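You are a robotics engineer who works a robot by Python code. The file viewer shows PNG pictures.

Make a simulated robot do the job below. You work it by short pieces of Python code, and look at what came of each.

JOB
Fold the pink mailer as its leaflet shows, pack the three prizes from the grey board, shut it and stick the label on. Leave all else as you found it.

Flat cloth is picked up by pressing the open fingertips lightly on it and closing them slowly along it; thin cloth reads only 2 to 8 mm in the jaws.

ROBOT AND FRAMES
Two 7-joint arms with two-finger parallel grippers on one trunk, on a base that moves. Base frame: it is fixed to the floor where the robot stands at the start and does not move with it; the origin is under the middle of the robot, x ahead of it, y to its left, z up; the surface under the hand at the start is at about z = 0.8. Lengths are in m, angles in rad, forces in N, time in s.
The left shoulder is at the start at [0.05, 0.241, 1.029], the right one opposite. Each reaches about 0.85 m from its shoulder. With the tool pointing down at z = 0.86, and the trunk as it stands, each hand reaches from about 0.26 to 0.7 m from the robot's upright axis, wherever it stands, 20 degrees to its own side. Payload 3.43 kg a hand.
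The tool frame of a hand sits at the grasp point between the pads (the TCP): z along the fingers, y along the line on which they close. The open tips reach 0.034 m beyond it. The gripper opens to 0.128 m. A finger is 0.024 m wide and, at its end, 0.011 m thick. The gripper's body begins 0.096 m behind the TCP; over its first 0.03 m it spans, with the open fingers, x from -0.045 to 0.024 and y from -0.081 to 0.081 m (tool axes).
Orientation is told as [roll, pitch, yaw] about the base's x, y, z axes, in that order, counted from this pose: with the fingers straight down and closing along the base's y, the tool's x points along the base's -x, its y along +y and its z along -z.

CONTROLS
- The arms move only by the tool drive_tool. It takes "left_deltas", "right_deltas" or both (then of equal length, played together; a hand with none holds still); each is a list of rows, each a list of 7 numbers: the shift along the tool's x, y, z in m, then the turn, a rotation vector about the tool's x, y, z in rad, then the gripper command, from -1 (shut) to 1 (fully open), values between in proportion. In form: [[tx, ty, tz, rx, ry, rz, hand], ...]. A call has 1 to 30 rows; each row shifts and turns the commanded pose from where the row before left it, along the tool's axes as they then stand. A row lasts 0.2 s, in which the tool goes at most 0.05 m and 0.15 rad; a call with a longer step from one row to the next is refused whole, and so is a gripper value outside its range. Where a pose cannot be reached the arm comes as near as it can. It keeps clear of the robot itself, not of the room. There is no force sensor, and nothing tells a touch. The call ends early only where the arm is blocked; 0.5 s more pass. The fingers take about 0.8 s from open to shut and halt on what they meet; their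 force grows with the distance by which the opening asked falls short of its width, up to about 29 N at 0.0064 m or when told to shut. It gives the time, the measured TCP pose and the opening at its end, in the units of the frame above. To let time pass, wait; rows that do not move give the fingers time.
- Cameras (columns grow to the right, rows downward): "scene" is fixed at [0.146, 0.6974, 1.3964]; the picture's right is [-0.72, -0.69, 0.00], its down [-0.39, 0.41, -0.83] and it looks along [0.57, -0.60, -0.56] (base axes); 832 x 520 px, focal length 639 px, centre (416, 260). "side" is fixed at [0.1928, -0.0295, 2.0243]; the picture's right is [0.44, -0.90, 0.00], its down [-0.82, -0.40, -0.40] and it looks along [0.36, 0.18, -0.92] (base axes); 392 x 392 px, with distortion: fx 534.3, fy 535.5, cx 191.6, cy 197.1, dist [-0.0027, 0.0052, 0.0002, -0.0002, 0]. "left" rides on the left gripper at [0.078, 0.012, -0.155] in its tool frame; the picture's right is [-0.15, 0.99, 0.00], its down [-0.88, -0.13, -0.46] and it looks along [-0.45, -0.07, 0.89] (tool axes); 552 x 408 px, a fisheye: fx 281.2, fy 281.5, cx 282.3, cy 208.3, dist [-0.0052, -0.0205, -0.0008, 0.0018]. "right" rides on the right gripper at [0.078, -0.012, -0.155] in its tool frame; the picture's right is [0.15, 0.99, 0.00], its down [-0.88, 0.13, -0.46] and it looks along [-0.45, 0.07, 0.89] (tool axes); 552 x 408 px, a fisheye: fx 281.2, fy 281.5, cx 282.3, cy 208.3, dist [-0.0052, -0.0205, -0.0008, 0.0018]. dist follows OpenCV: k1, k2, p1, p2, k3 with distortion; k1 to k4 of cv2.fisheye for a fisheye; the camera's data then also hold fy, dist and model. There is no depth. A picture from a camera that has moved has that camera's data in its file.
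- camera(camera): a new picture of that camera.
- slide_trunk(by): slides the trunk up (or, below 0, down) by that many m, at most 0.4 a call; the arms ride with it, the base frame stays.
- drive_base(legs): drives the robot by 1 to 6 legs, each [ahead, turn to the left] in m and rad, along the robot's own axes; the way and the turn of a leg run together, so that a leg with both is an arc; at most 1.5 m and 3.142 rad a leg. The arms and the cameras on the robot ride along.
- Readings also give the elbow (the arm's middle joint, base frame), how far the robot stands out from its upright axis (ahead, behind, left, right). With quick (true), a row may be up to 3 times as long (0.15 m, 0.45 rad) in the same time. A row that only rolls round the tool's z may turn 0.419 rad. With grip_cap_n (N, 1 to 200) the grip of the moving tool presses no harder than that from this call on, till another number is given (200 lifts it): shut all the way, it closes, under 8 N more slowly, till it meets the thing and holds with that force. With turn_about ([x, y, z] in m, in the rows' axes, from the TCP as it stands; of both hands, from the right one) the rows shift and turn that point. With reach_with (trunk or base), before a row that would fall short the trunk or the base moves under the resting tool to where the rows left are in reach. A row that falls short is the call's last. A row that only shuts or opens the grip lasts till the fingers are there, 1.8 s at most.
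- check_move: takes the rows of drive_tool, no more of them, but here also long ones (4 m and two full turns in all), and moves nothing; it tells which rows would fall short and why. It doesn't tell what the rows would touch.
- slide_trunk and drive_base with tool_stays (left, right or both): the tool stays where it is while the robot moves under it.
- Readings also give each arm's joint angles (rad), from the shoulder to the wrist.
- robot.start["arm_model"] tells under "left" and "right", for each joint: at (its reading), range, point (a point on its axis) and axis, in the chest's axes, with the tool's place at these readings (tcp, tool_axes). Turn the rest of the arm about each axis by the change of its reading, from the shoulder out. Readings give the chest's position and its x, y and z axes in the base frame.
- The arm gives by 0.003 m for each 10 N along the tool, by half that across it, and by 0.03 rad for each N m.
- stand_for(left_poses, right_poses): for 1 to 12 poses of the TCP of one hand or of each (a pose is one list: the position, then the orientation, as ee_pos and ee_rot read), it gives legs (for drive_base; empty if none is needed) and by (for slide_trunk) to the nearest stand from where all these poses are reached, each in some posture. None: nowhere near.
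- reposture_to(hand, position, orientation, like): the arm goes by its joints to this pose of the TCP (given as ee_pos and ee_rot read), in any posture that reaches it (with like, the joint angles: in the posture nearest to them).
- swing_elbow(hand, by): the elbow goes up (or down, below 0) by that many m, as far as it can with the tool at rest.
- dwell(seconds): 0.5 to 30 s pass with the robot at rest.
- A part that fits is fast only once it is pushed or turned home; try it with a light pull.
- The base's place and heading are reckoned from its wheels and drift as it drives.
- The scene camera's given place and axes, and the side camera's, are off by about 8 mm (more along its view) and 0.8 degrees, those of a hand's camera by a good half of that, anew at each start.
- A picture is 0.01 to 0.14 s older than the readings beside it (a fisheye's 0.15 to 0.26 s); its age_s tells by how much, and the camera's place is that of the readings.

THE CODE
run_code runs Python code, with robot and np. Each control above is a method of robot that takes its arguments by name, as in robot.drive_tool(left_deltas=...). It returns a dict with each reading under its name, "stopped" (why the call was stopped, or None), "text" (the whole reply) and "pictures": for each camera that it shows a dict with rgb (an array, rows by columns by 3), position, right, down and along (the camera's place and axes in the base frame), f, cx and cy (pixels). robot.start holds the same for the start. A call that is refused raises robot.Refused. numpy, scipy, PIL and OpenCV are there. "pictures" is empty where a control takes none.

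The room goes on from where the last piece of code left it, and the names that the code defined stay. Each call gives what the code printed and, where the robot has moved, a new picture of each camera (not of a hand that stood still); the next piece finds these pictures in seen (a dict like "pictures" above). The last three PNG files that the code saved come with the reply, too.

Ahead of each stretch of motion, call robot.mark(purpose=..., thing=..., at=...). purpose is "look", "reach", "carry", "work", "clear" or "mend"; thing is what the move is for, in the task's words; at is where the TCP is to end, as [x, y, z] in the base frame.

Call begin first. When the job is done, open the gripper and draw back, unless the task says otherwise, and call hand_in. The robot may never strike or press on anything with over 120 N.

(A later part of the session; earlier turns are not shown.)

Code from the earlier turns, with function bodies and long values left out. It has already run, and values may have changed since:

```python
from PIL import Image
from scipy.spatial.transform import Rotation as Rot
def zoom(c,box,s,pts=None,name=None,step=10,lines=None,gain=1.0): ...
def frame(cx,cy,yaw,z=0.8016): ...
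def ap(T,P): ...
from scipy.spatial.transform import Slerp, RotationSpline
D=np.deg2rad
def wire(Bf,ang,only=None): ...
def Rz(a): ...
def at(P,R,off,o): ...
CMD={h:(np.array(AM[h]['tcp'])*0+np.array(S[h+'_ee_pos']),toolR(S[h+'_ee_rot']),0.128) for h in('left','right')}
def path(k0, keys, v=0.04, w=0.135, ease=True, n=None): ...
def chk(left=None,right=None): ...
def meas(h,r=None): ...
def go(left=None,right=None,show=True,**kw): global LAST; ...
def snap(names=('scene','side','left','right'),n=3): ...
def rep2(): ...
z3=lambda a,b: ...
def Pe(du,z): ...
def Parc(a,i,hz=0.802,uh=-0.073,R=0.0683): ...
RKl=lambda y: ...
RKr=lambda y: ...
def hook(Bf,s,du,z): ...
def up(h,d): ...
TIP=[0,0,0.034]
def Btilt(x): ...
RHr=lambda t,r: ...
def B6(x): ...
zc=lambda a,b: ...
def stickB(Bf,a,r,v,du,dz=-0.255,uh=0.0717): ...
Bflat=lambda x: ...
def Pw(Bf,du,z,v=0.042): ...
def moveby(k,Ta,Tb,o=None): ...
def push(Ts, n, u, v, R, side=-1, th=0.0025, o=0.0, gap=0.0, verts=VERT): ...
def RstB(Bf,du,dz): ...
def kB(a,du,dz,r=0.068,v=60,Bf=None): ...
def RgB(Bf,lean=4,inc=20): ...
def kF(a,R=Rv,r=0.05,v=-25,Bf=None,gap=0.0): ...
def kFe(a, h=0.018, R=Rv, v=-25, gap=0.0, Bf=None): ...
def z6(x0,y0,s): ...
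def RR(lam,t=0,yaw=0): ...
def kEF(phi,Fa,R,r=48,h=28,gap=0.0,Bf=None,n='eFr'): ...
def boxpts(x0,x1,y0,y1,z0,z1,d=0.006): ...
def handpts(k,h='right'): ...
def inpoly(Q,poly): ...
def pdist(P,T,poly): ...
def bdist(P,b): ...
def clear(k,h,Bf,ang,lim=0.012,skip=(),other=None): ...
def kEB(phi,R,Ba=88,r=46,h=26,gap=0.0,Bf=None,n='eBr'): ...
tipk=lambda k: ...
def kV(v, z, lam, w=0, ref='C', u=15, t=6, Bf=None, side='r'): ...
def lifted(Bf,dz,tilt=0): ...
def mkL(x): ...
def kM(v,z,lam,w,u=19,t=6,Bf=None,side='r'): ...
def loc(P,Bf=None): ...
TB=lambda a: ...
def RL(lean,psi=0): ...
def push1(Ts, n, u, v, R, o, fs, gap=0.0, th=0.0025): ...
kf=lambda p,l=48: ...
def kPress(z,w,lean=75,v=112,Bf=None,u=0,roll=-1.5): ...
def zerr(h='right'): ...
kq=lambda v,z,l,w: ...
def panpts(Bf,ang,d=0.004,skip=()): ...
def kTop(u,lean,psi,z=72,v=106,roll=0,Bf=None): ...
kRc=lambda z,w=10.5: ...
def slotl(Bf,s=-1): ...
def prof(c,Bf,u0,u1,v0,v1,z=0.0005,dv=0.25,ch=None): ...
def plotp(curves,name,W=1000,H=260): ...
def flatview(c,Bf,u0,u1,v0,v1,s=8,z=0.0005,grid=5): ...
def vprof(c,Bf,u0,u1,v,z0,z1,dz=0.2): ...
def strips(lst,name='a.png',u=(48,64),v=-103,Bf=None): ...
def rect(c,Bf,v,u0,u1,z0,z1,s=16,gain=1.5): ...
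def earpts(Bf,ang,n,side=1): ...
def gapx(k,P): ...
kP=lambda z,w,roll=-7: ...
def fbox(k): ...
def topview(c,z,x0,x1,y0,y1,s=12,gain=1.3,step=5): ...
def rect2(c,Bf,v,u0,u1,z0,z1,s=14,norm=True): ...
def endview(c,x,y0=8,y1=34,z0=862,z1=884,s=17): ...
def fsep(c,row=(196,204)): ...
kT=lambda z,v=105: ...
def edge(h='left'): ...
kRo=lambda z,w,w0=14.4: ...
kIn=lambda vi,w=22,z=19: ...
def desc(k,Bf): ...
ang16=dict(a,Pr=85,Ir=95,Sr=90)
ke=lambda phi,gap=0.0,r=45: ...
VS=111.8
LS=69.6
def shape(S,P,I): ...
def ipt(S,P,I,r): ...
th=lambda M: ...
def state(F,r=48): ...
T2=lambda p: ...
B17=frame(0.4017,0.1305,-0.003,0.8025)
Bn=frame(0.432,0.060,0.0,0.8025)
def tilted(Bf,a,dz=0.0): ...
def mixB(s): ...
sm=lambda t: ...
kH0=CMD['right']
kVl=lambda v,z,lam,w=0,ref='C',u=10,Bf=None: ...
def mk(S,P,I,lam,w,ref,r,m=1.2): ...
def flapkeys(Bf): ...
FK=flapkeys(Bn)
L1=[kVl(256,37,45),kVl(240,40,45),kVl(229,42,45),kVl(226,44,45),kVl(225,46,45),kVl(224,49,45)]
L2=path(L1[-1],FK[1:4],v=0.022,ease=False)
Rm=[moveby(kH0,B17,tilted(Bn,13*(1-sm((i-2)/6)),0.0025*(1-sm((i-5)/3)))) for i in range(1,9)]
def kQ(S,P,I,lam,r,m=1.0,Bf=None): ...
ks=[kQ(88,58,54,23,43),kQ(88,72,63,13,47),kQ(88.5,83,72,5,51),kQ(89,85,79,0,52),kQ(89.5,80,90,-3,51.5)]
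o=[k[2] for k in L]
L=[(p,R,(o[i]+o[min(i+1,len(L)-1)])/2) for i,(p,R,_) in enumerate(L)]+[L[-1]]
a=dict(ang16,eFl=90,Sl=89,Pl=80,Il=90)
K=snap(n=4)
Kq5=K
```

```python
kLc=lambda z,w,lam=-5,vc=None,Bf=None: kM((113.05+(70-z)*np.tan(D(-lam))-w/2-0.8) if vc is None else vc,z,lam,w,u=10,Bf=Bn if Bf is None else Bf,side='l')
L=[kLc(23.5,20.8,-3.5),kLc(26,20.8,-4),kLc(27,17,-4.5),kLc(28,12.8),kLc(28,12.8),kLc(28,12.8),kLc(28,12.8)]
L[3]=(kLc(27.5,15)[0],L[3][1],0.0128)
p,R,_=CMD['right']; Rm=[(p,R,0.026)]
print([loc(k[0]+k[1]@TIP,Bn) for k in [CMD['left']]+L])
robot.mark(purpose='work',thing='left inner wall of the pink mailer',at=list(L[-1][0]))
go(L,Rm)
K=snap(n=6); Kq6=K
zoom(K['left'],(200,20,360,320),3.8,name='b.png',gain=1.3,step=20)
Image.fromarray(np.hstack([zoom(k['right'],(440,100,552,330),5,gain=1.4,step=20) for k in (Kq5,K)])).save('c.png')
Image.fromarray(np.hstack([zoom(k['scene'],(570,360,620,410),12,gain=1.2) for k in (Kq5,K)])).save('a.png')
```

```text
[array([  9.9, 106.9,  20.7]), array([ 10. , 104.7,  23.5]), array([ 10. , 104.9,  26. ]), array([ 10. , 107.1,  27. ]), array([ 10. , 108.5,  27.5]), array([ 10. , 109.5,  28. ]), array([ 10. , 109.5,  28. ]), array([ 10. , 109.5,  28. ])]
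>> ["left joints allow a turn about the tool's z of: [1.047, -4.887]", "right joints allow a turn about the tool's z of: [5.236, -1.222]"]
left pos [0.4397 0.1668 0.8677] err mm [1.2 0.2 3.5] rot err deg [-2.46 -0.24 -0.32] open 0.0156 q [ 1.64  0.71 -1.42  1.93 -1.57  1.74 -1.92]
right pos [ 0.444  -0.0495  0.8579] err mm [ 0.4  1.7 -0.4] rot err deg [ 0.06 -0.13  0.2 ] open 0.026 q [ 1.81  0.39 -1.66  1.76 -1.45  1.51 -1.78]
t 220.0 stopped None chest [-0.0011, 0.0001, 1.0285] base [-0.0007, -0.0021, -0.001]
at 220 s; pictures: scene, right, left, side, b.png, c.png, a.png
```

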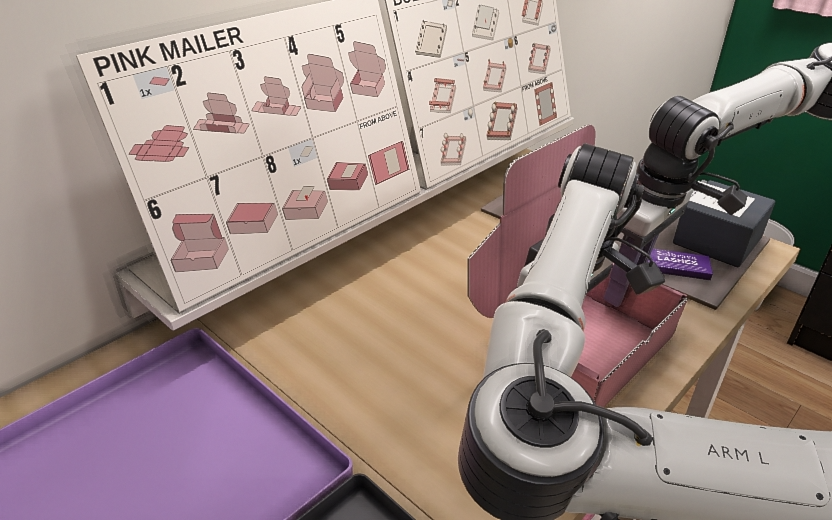

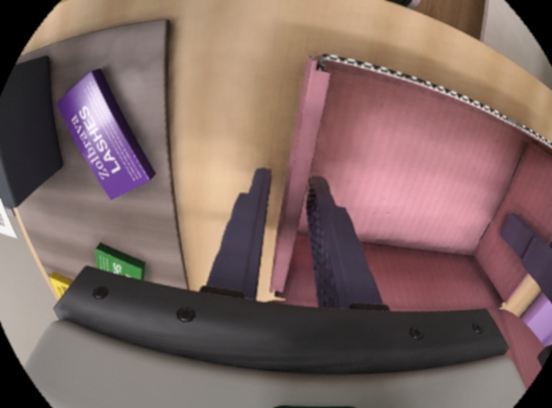

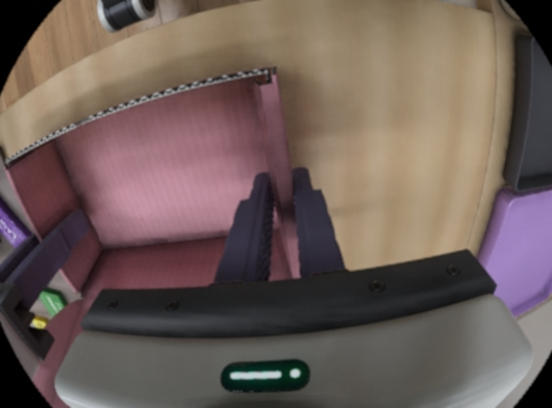

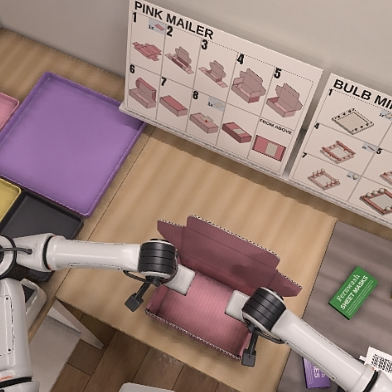

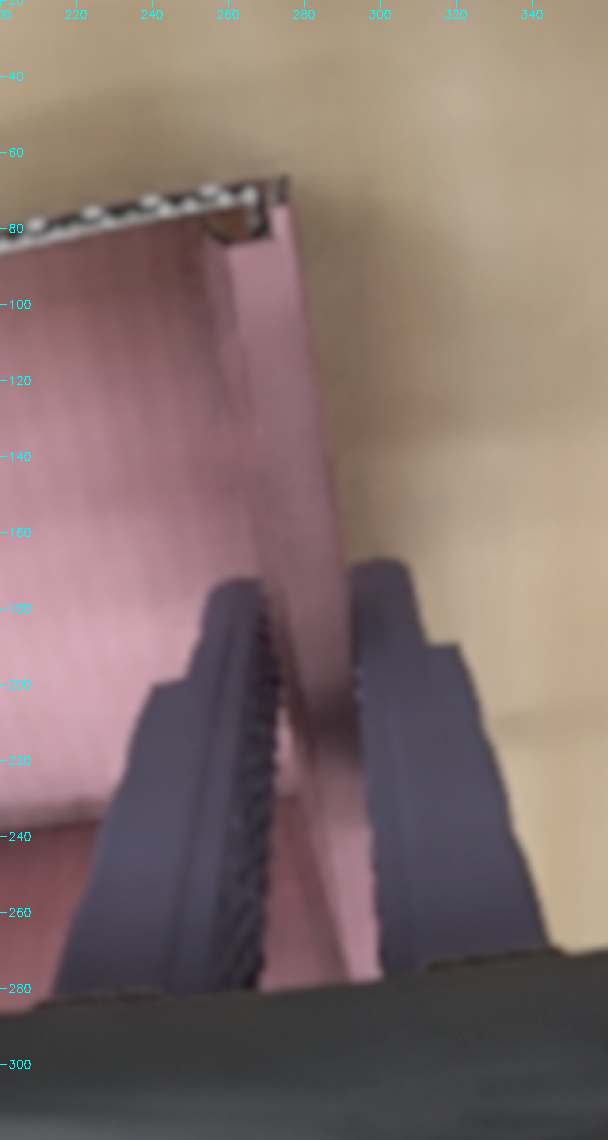

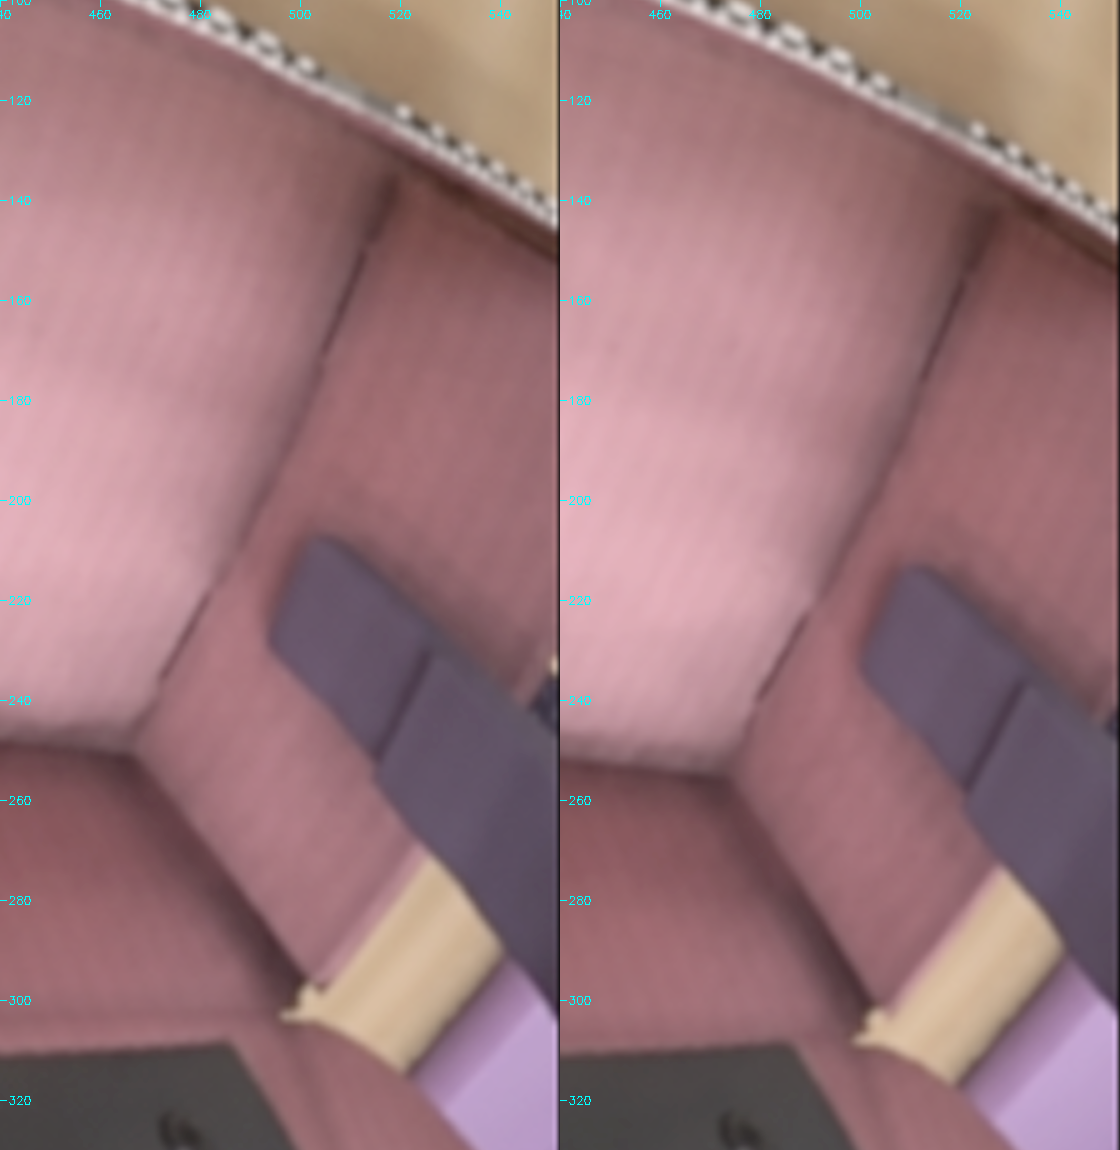

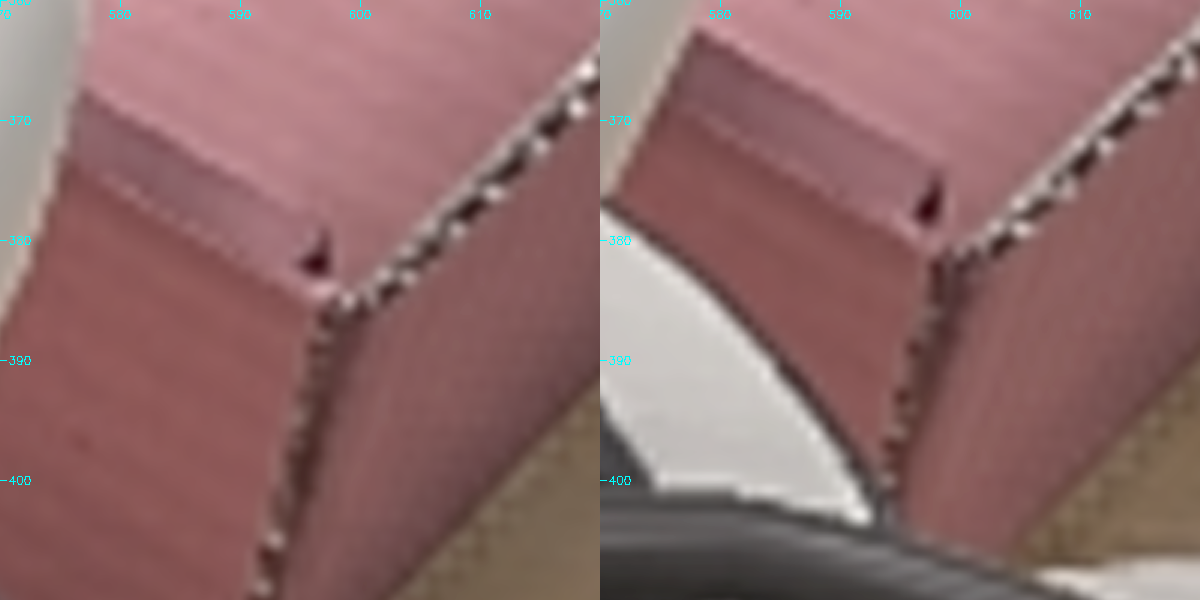

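```python
def kLo(z,w,lam,gap=0.0,dv=-0.8):
    # inner tip at height z, outer pad 'gap' off the side wall's top edge
    l=D(-lam); zo=z+w*np.sin(l); vo=113.05+dv+gap+(70-zo)*np.tan(l)
    return kVl(vo-w*np.cos(l),z,lam,w,'Q')
kA=kLo(13,32,-12,1.5)
L=[kLc(24,12.8),(kLc(21,18)[0],kLc(21,18)[1],0.024),kLo(18,28,-8,1.5),kA,kA]
L[2]=(L[2][0],L[2][1],0.032)
a=dict(ang16,eFl=90,Sl=90,Pl=75,Il=97)
for k in L: print(loc(k[0]+k[1]@np.array([0,-k[2]/2,0.034]),Bn),loc(k[0]+k[1]@np.array([0,k[2]/2,0.034]),Bn),round(k[2]*1000,1),clear(k,'left',Bn,a,other=CMD['right'],skip=('Sl','Pl','Il','eBl','eFl')))
chk(L,None)
robot.mark(purpose='mend',thing='left inner wall of the pink mailer',at=list(L[-1][0]))
go(L,None)
K=snap(n=6); Kq7=K
zoom(K['left'],(200,20,360,320),3.8,name='b.png',gain=1.3,step=20)
Image.fromarray(np.hstack([zoom(k['right'],(440,100,552,330),5,gain=1.4,step=20) for k in (Kq6,K)])).save('c.png')
```

```text
[ 10.1 103.5  23.4] [  9.9 116.3  24.6] 12.8 
[10.1 95.6 20. ] [  9.9 119.5  22. ] 24.0 
[10.  90.8 17.7] [  9.6 122.5  22.2] 32.0 
[10.  93.2 13. ] [  9.3 124.5  19.6] 32.0 f-/base:9 f-/table:11 body/other body:18
[10.  93.2 13. ] [  9.3 124.5  19.6] 32.0 f-/base:9 f-/table:11 body/other body:18
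5 rows: every row is in reach
>> ["left joints allow a turn about the tool's z of: [1.047, -4.887]"]
left pos [0.4388 0.163  0.8531] err mm [0.6 1.3 1.2] rot err deg [-0.31 -0.02 -0.26] open 0.0328 q [ 1.69  0.6  -1.54  1.9  -1.6   1.8  -1.85]
right pos [ 0.4443 -0.0497  0.8579] err mm [ 0.7  1.5 -0.4] rot err deg [ 0.06 -0.13  0.2 ] open 0.026 q [ 1.81  0.39 -1.66  1.76 -1.45  1.51 -1.78]
t 221.8 stopped None chest [-0.0008, -0.0001, 1.0289] base [-0.0007, -0.0022, -0.001]
at 222 s; pictures: scene, left, side, b.png, c.png
```

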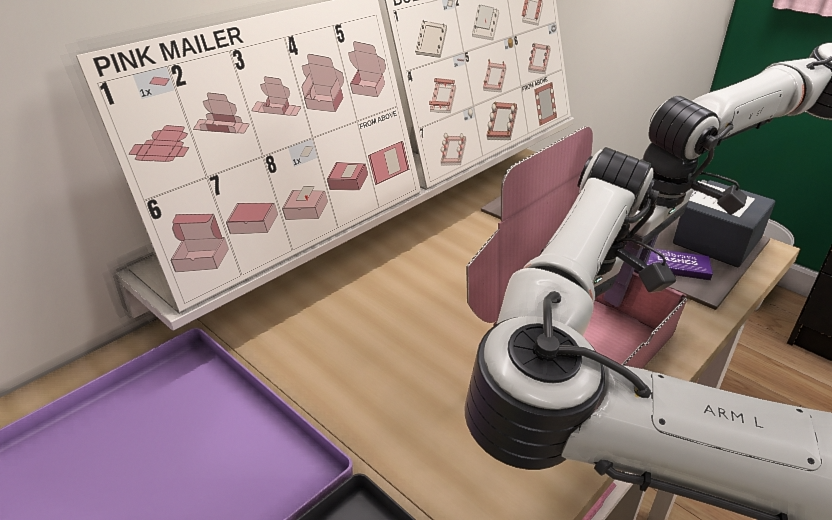

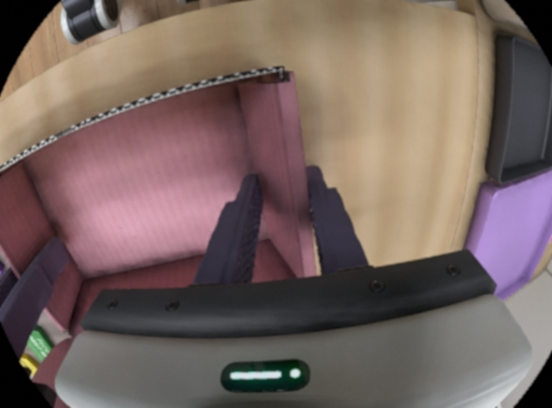

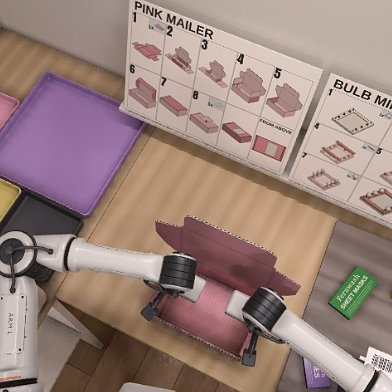

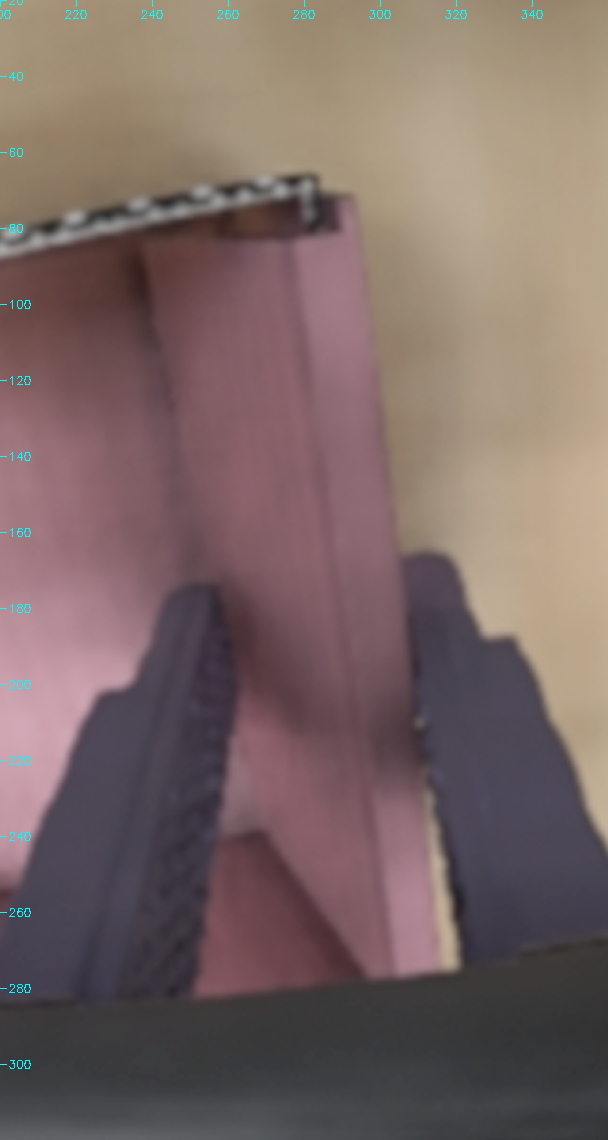

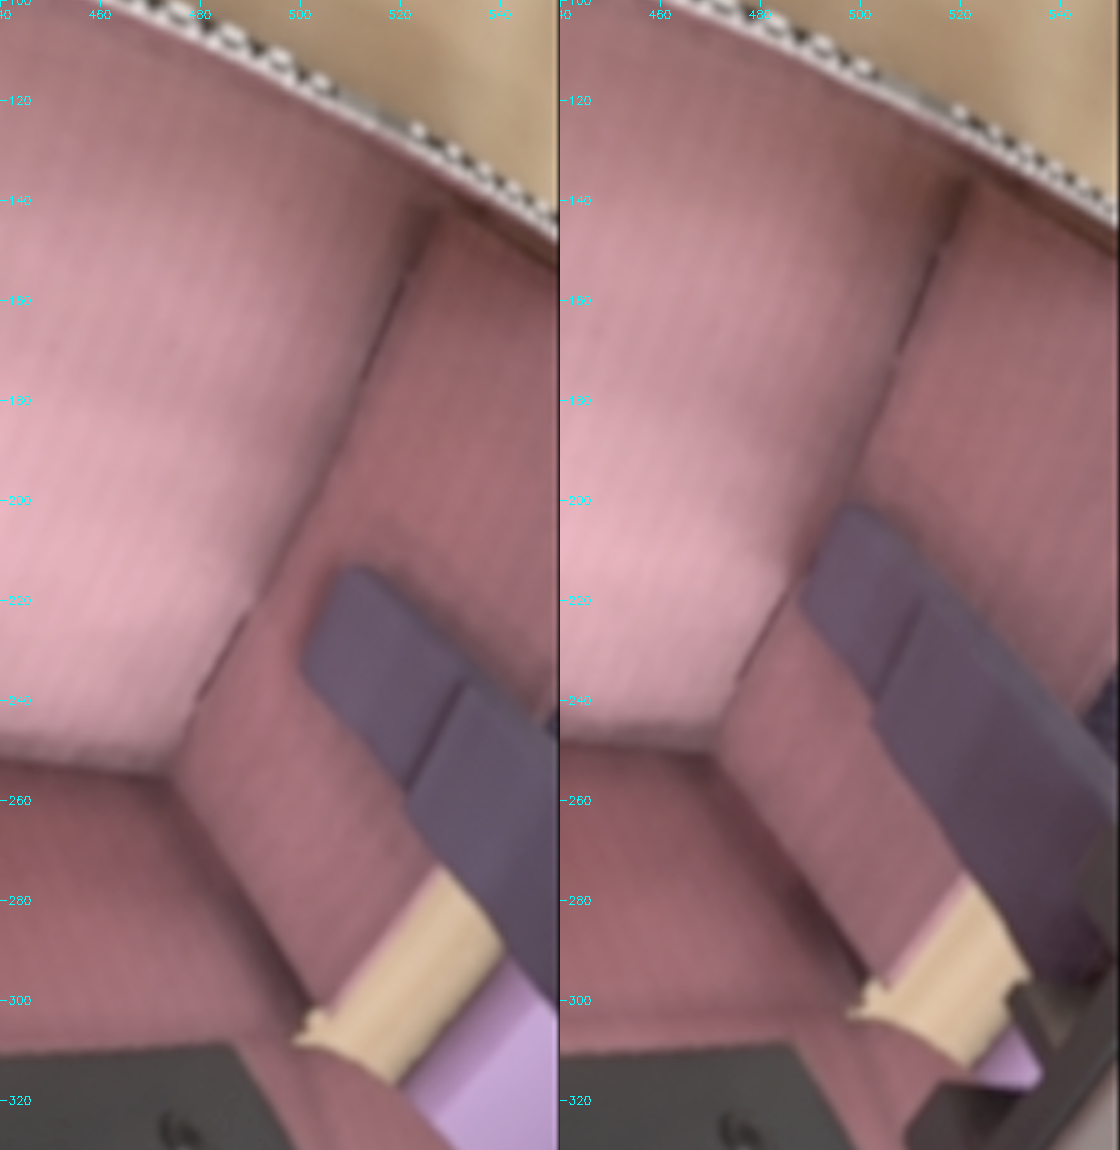

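```python
p,R,_=CMD['left']
L=[(p+np.array([0,0.0004*i,0]),R,0.0) for i in range(1,7)]
robot.mark(purpose='work',thing='left inner wall of the pink mailer',at=list(L[-1][0]))
go(L,None,grip_cap_n=7.5)
K=snap(n=6); Kq8=K
zoom(K['left'],(200,20,360,320),3.8,name='b.png',gain=1.3,step=20)
Image.fromarray(np.hstack([zoom(k['right'],(440,100,552,330),5,gain=1.4,step=20) for k in (Kq7,K)])).save('c.png')
```

```text
>> ["left joints allow a turn about the tool's z of: [1.047, -4.887]"]
left pos [0.4393 0.1639 0.8533] err mm [ 1.1 -0.2  1.4] rot err deg [-0.48 -0.13  0.18] open 0.0261 q [ 1.74  0.61 -1.6   1.9  -1.57  1.75 -1.85]
right pos [ 0.4442 -0.0497  0.8578] err mm [ 0.6  1.5 -0.5] rot err deg [ 0.06 -0.13  0.2 ] open 0.026 q [ 1.81  0.39 -1.66  1.76 -1.45  1.51 -1.78]
t 224.4 stopped None chest [-0.0009, -0.0, 1.0285] base [-0.0007, -0.0022, -0.001]
at 224 s; pictures: scene, left, side, b.png, c.png
```

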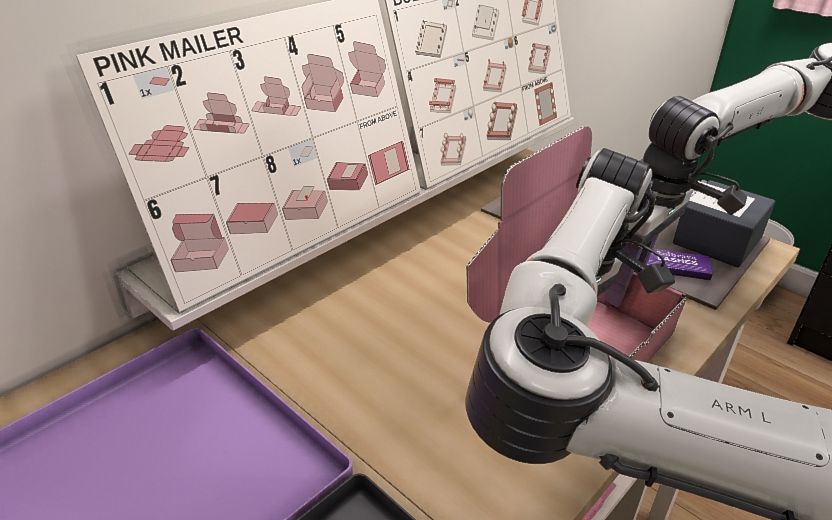

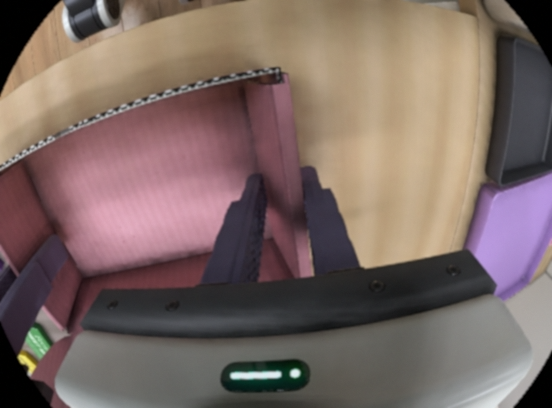

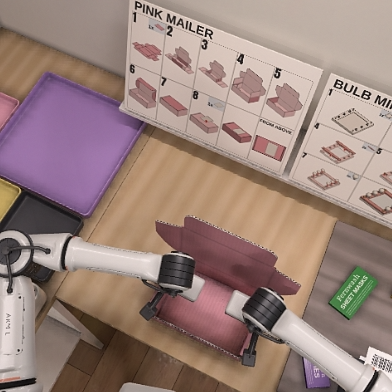

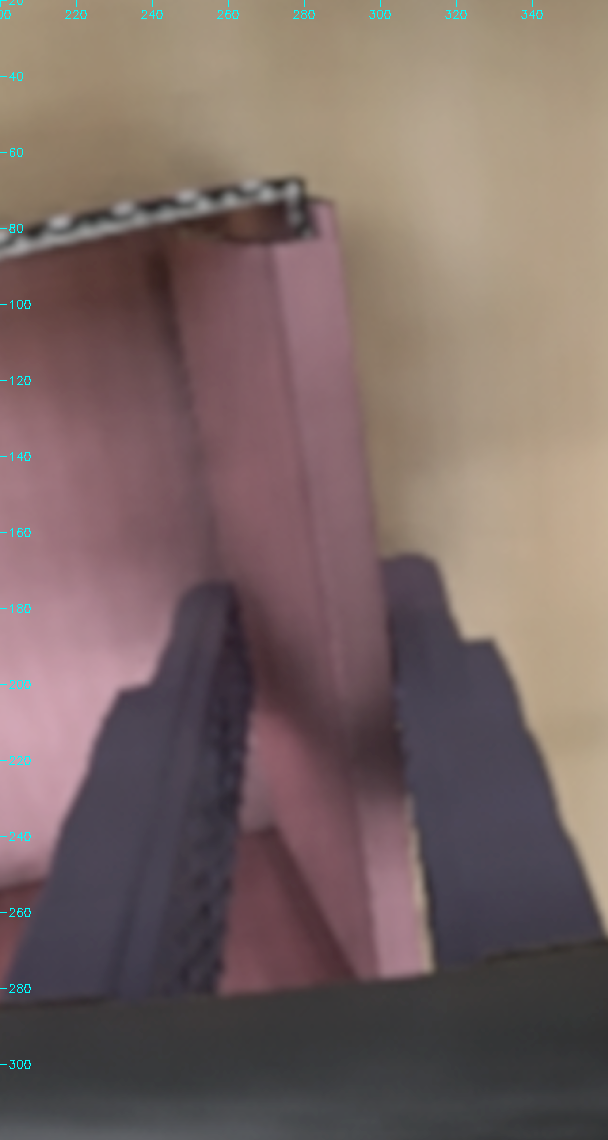

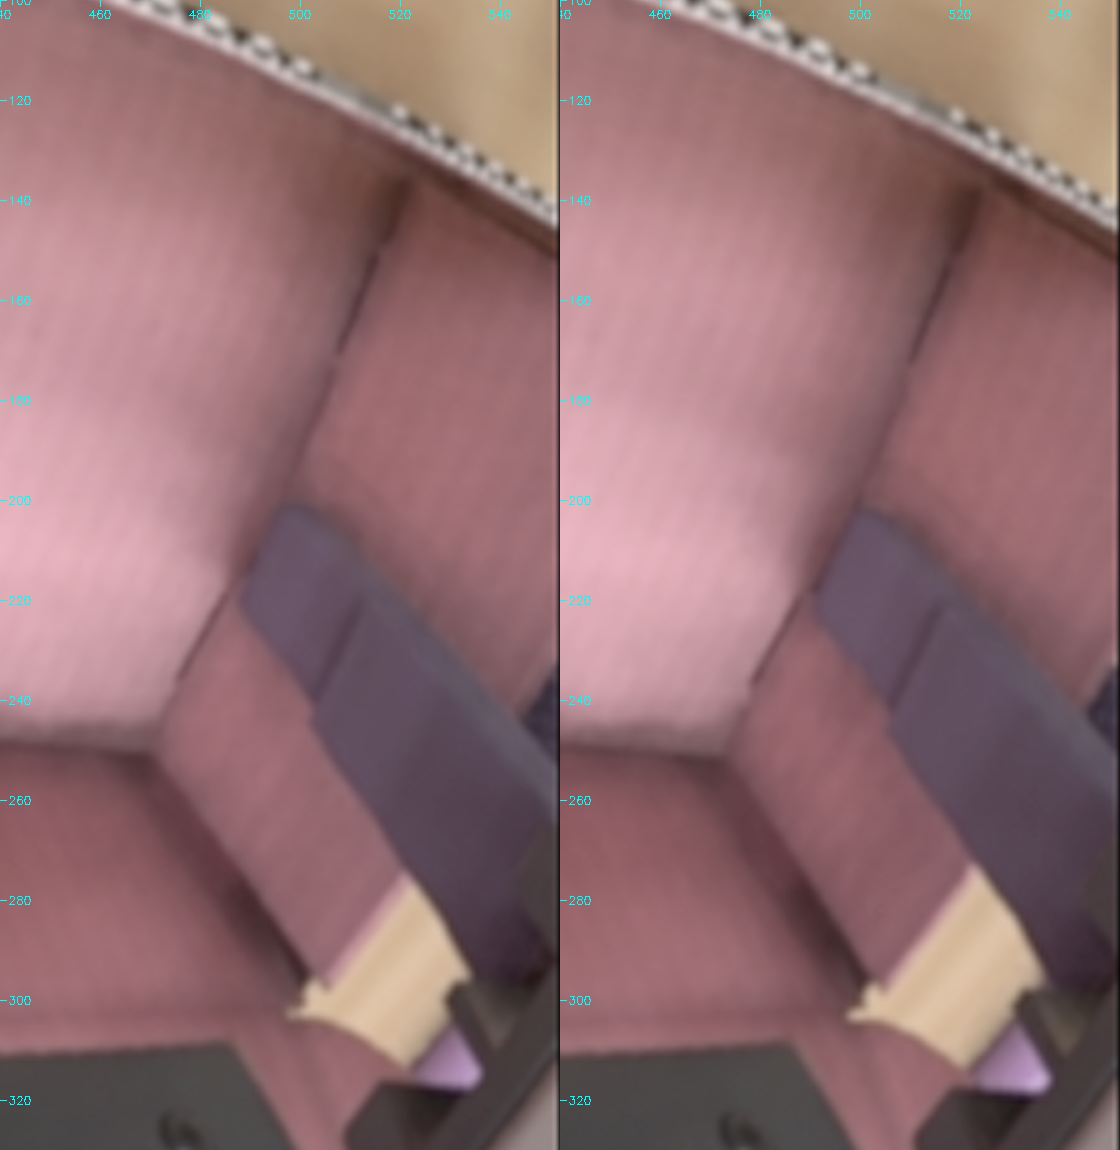

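```python
p,R,_=CMD['left']
L=[(p,R,0.0)]*3
go(L,None,grip_cap_n=14)
K=snap(n=6); Kq9=K
zoom(K['left'],(200,20,360,320),3.8,name='b.png',gain=1.3,step=20)
Image.fromarray(np.hstack([zoom(k['right'],(440,100,552,330),5,gain=1.4,step=20) for k in (Kq8,K)])).save('c.png')
```

```text
>> ["left joints allow a turn about the tool's z of: [1.047, -4.887]"]
left pos [0.4383 0.1645 0.8527] err mm [0.1 0.4 0.8] rot err deg [-0.82 -0.13  0.2 ] open 0.0177 q [ 1.74  0.61 -1.6   1.9  -1.57  1.75 -1.85]
right pos [ 0.4442 -0.0497  0.8578] err mm [ 0.6  1.5 -0.5] rot err deg [ 0.06 -0.13  0.2 ] open 0.026 q [ 1.81  0.39 -1.66  1.76 -1.45  1.51 -1.78]
t 225.3 stopped None chest [-0.0009, -0.0, 1.0285] base [-0.0007, -0.0022, -0.001]
at 225 s; pictures: scene, left, side, b.png, c.png
```

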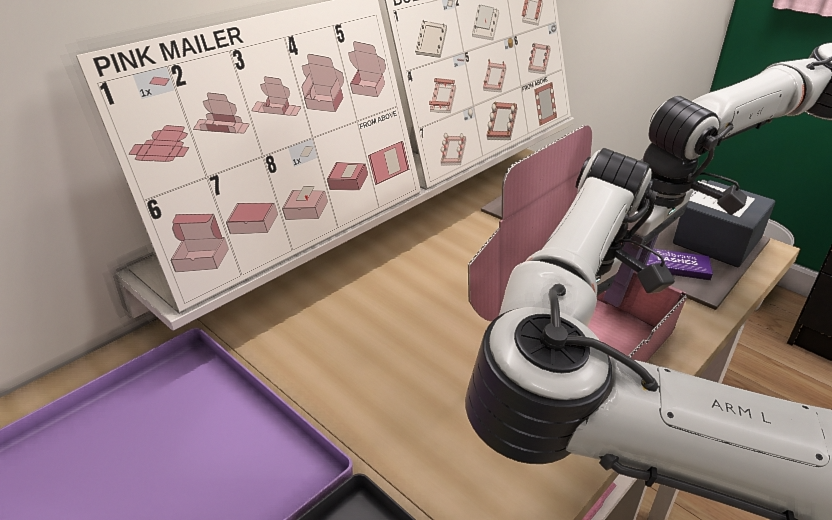

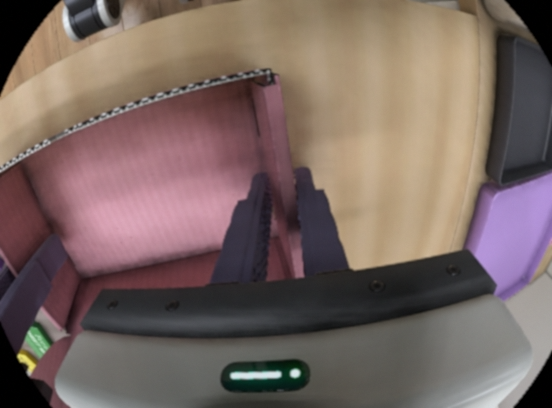

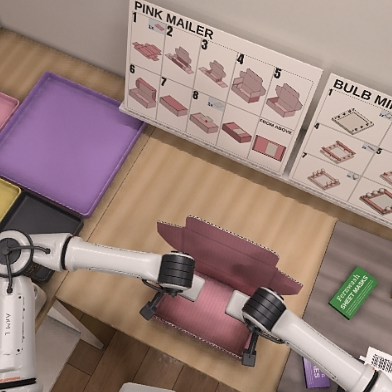

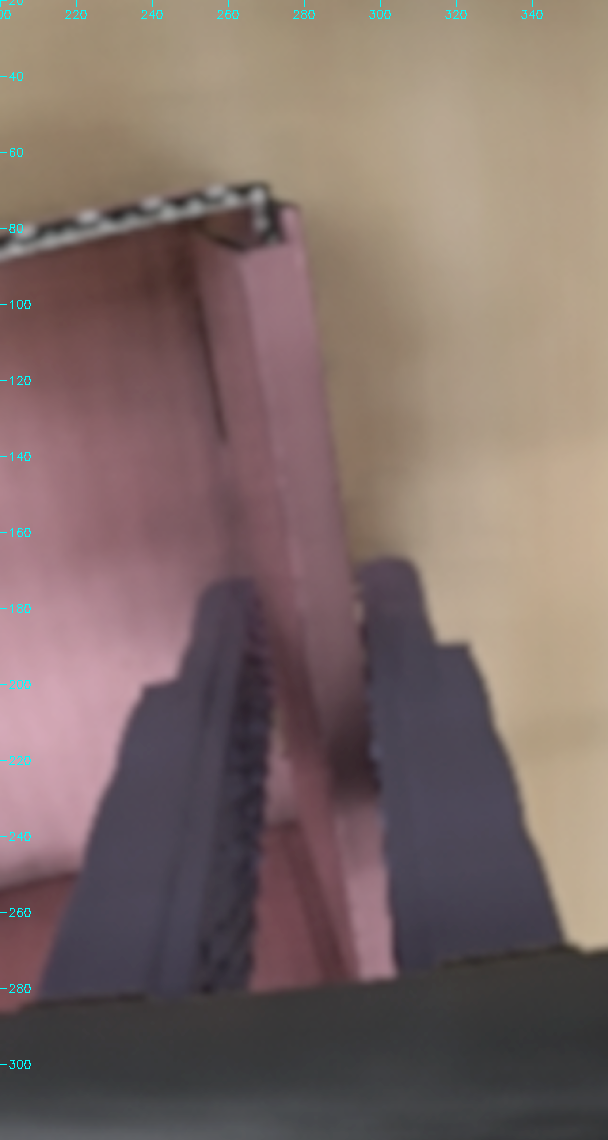

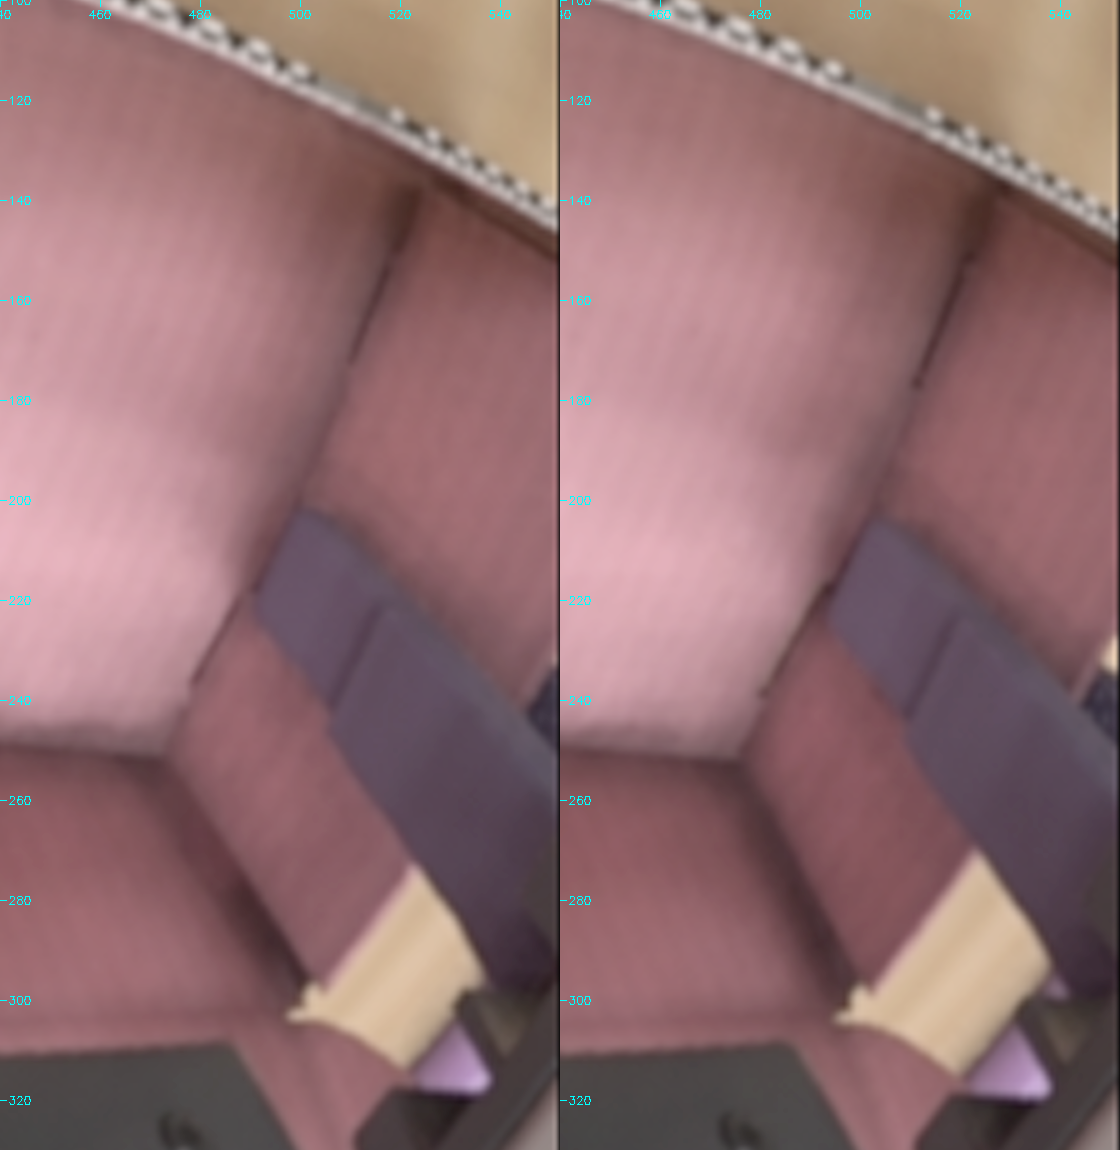

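```python
K=Kq9
Image.fromarray(topview(K['left'],873,350,490,150,195,7)).save('a.png'); print(K['left']['position'])
Bm=frame(0.432,0.057,0.0,0.8025)
def kTR(u,lean,psi,z,v,roll=3,o=0.0):
    return at(ap(Bm,np.array([u,v,z])/1000),Rz(-psi)@RR(lean,0,-90)@Rz(roll),[-0.012,0,0.034],o)
a=dict(ang16,B=86,F=87,eFl=90,Sl=90,Pl=80,Il=100)
for psi,lean,u in ((18,64,-47),(25,62,-45),(30,60,-42),(35,58,-40)):
    k=kTR(u,lean,psi,76,104)
    print(psi,[(k[0]+k[1]@np.array([-0.012,y,0.034])).round(4) for y in (-0.008,0.008)],clear(k,'right',Bm,a,other=CMD['left'],lim=0.02,skip=('Sl','Pl','Il','eFl')))
    chk(None,[up('right',[0,0,0.07]),k])
```

```text
[0.34495058 0.14604185 0.99917231]
18 [array([0.3775, 0.1636, 0.8789]), array([0.3925, 0.1584, 0.8781])] f-/F:20 f+/other f+:17 f+/other f-:18 f+/other body:10 body/other body:5
2 rows: every row is in reach
25 [array([0.3798, 0.1646, 0.8789]), array([0.3942, 0.1574, 0.8781])] f+/other f+:14 f+/other f-:18 f+/other body:15 body/other body:5
2 rows: every row is in reach
30 [array([0.3832, 0.1652, 0.8789]), array([0.3968, 0.1568, 0.8781])] f+/other f+:11 f-/other f+:20 f+/other f-:15 f+/other body:17 body/other body:5
2 rows: every row is in reach
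35 [array([0.3856, 0.1658, 0.8789]), array([0.3984, 0.1562, 0.8781])] f+/other f+:8 f-/other f+:17 f+/other f-:13 f+/other body:18 body/other body:4 body/other cam:18
2 rows: every row is in reach
at 225 s; pictures: scene, side, a.png
```

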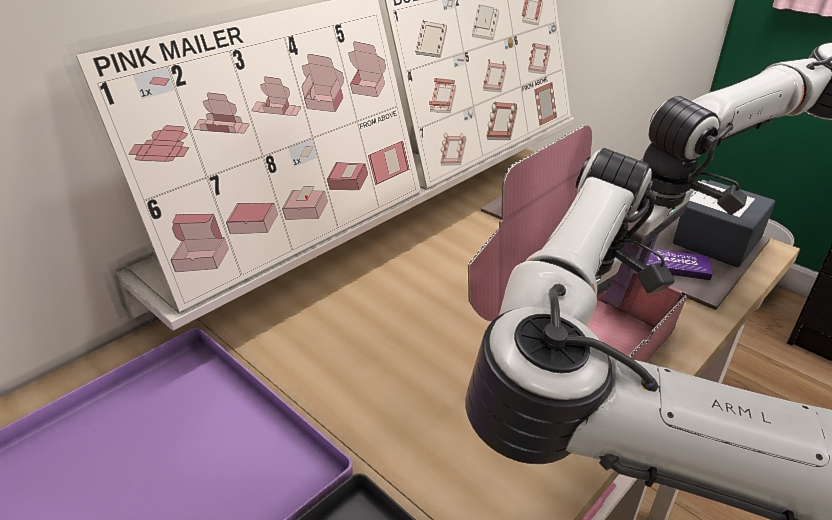

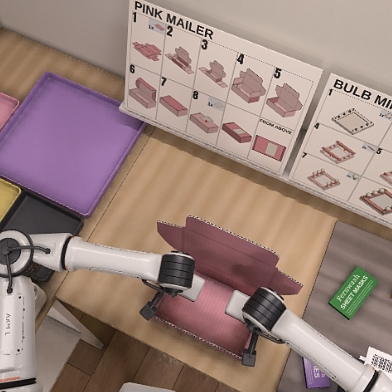

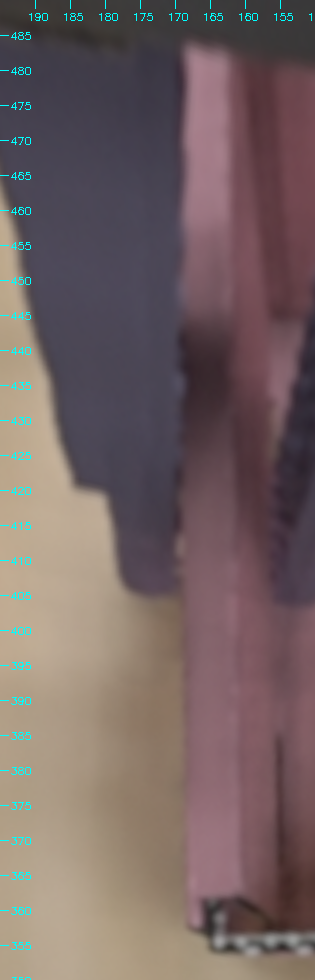

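```python
for psi,lean,u in ((25,68,-50),(30,68,-50),(35,68,-48),(40,66,-48),(30,72,-48),(45,64,-46)):
    k=kTR(u,lean,psi,70,104)
    print(psi,lean,u,clear(k,'right',Bm,a,other=CMD['left'],lim=0.025,skip=('Sl','Pl','Il','eFl')))
    chk(None,[up('right',[0,0,0.07]),k])
```

```text
25 68 -50 f+/F:18 f-/F:12 body/F:18 f+/other f+:21 f+/other f-:23 body/other body:20
2 rows: every row is in reach
30 68 -50 f+/F:16 f-/F:12 body/F:18 f+/other f+:21 f+/other f-:22 body/other body:25
2 rows: every row is in reach
35 68 -48 f+/F:16 f-/F:13 body/F:17 f+/other f+:19 f+/other f-:20
2 rows: every row is in reach
40 66 -48 f+/F:17 f-/F:13 body/F:21 f+/other f+:19 f+/other f-:20
2 rows: every row is in reach
30 72 -48 f+/F:15 f-/F:12 body/F:8 body/Pr:23 body/Ir:23 f+/other f+:20 f+/other f-:21
2 rows: every row is in reach
45 64 -46 f+/F:18 f-/F:14 f+/other f+:16 f-/other f+:24 f+/other f-:17
2 rows: every row is in reach
at 225 s; pictures: scene, side
```

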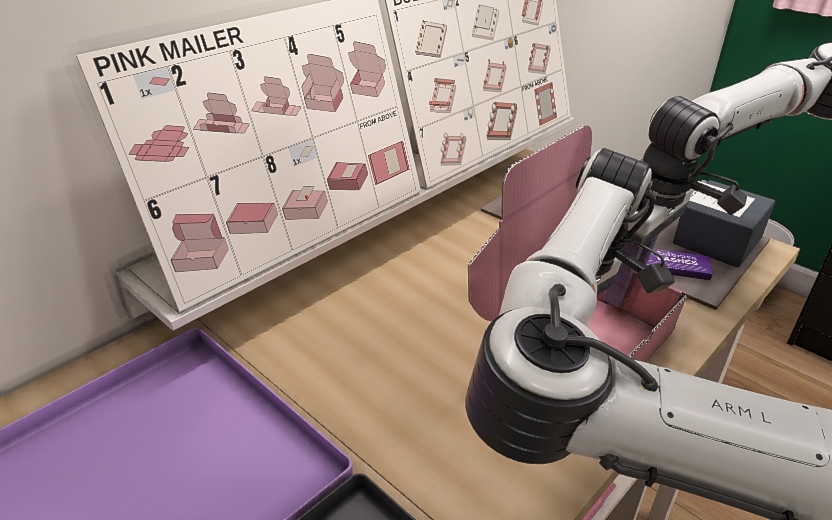

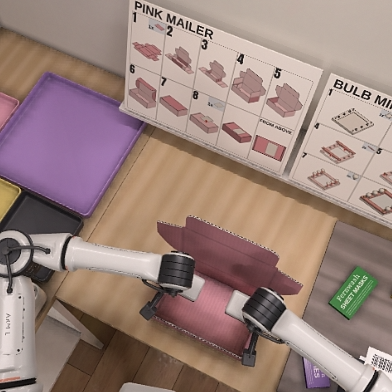

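```python
kTr=lambda z,v=104.5: kTR(-47,67,35,z,v,roll=5)
k0=CMD['right']; kE=kTr(80)
sl=Slerp([0,1],Rot.from_matrix([k0[1],kE[1]])); tE=loc(kE[0]+kE[1]@TIP,Bm); tS=loc(k0[0]+k0[1]@TIP,Bm); print(tS,tE)
def kk_(P,s,o): return at(ap(Bm,np.array(P)/1000),sl(s).as_matrix(),TIP,o)
keys=[kk_([12,-108,60],0.03,0.026),kk_([0,-108,98],0.12,0.024),kk_([-25,-90,112],0.35,0.0),kk_([-45,-35,112],0.65,0.0),kk_([-50,50,104],0.92,0.0),kk_([tE[0]-1,tE[1]-6,tE[2]+4],1.0,0.0),kE]
Rp=path(k0,keys,v=0.048,w=0.148)
for i,k in enumerate(Rp): print(i,loc(k[0]+k[1]@TIP,Bm),round(k[2]*1000),clear(k,'right',Bm,a,other=CMD['left'],lim=0.014))
chk(None,Rp)
```

```text
[  15.1 -108.3   22. ] [-43.5 107.7  91. ]
0 [  13.1 -108.    51. ] 26 f+/eBr:13 f+/Pr:9 f+/Ir:9 f-/eFr:13 f-/eBr:11 f-/Sr:9 f-/Pr:9
1 [   6.6 -108.3   83.4] 25 f-/Sr:14 f-/Pr:14
2 [  -1.3 -107.5   99. ] 24 
3 [  -8.2 -104.2  104.1] 18 
4 [-14.6 -99.7 107.9] 10 
5 [-20.5 -94.6 110.6] 2 
6 [-25.8 -89.1 112.2] 0 
7 [-30.6 -81.9 112.9] 0 
8 [-35.  -72.4 113.1] 0 
9 [-38.9 -61.3 112.9] 0 
10 [-42.2 -49.1 112.5] 0 
11 [-44.8 -36.4 112. ] 0 
12 [-47.  -23.  111.5] 0 
13 [-49.2  -7.8 110.5] 0 f+/other body:17
14 [-50.8   9.8 109. ] 0 f+/other body:15
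15 [-51.1  30.2 106.6] 0 f+/other body:15
16 [-49.6  54.5 103.4] 0 f+/other body:19
17 [-45.7  92.6  97.6] 0 f+/other f+:18 f+/other f-:17
18 [-43.5 107.7  91. ] 0 f+/Sl:12 f+/Pl:9 f+/Il:9 f-/Sl:11 f-/Pl:9 f-/Il:9 f+/other f+:16 f+/other f-:18
19 rows: every row is in reach
at 225 s; pictures: scene, side
```

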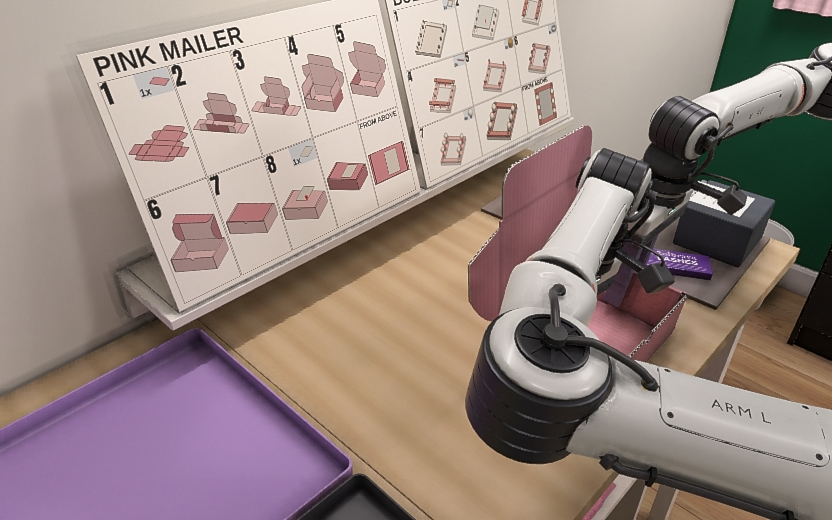

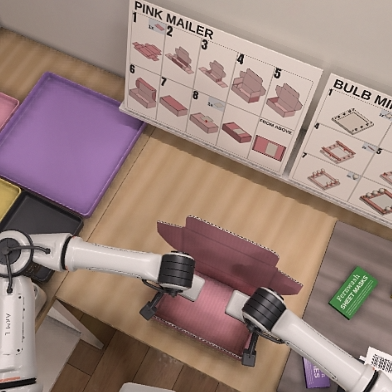

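```python
robot.mark(purpose='reach',thing='top of the left inner wall of the pink mailer',at=list(Rp[-1][0]))
go(None,Rp+[Rp[-1]])
K=snap(n=6); Kq10=K
print(edge('right'))
Image.fromarray(topview(K['left'],873,350,420,140,190,12)).save('a.png')
zoom(K['left'],(200,50,340,190),7,name='b.png',lines=fbox(meas('right')),gain=1.3)
zoom(K['right'],(200,130,400,310),5,name='c.png',gain=1.4)
```

```text
>> ["right joints allow a turn about the tool's z of: [2.443, -4.887]"]
left pos [0.4381 0.1643 0.8527] err mm [-0.1  0.2  0.8] rot err deg [-1.11 -0.19 -0.  ] open 0.018 q [ 1.74  0.61 -1.6   1.9  -1.57  1.75 -1.85]
right pos [0.3689 0.139  0.9067] err mm [-1.7 -0.1 -0.1] rot err deg [-0.22 -0.08 -0.27] open 0.0 q [ 1.31  0.32 -1.49  2.31 -2.78  1.14  1.25]
t 229.7 stopped None chest [-0.0001, -0.0003, 1.0276] base [-0.0007, -0.0022, -0.001]
[array([0.3771, 0.1661, 0.883 ]), array([0.3835, 0.1612, 0.8823]), array([0.3898, 0.1564, 0.8817])]
at 230 s; pictures: scene, right, side, a.png, b.png, c.png
```

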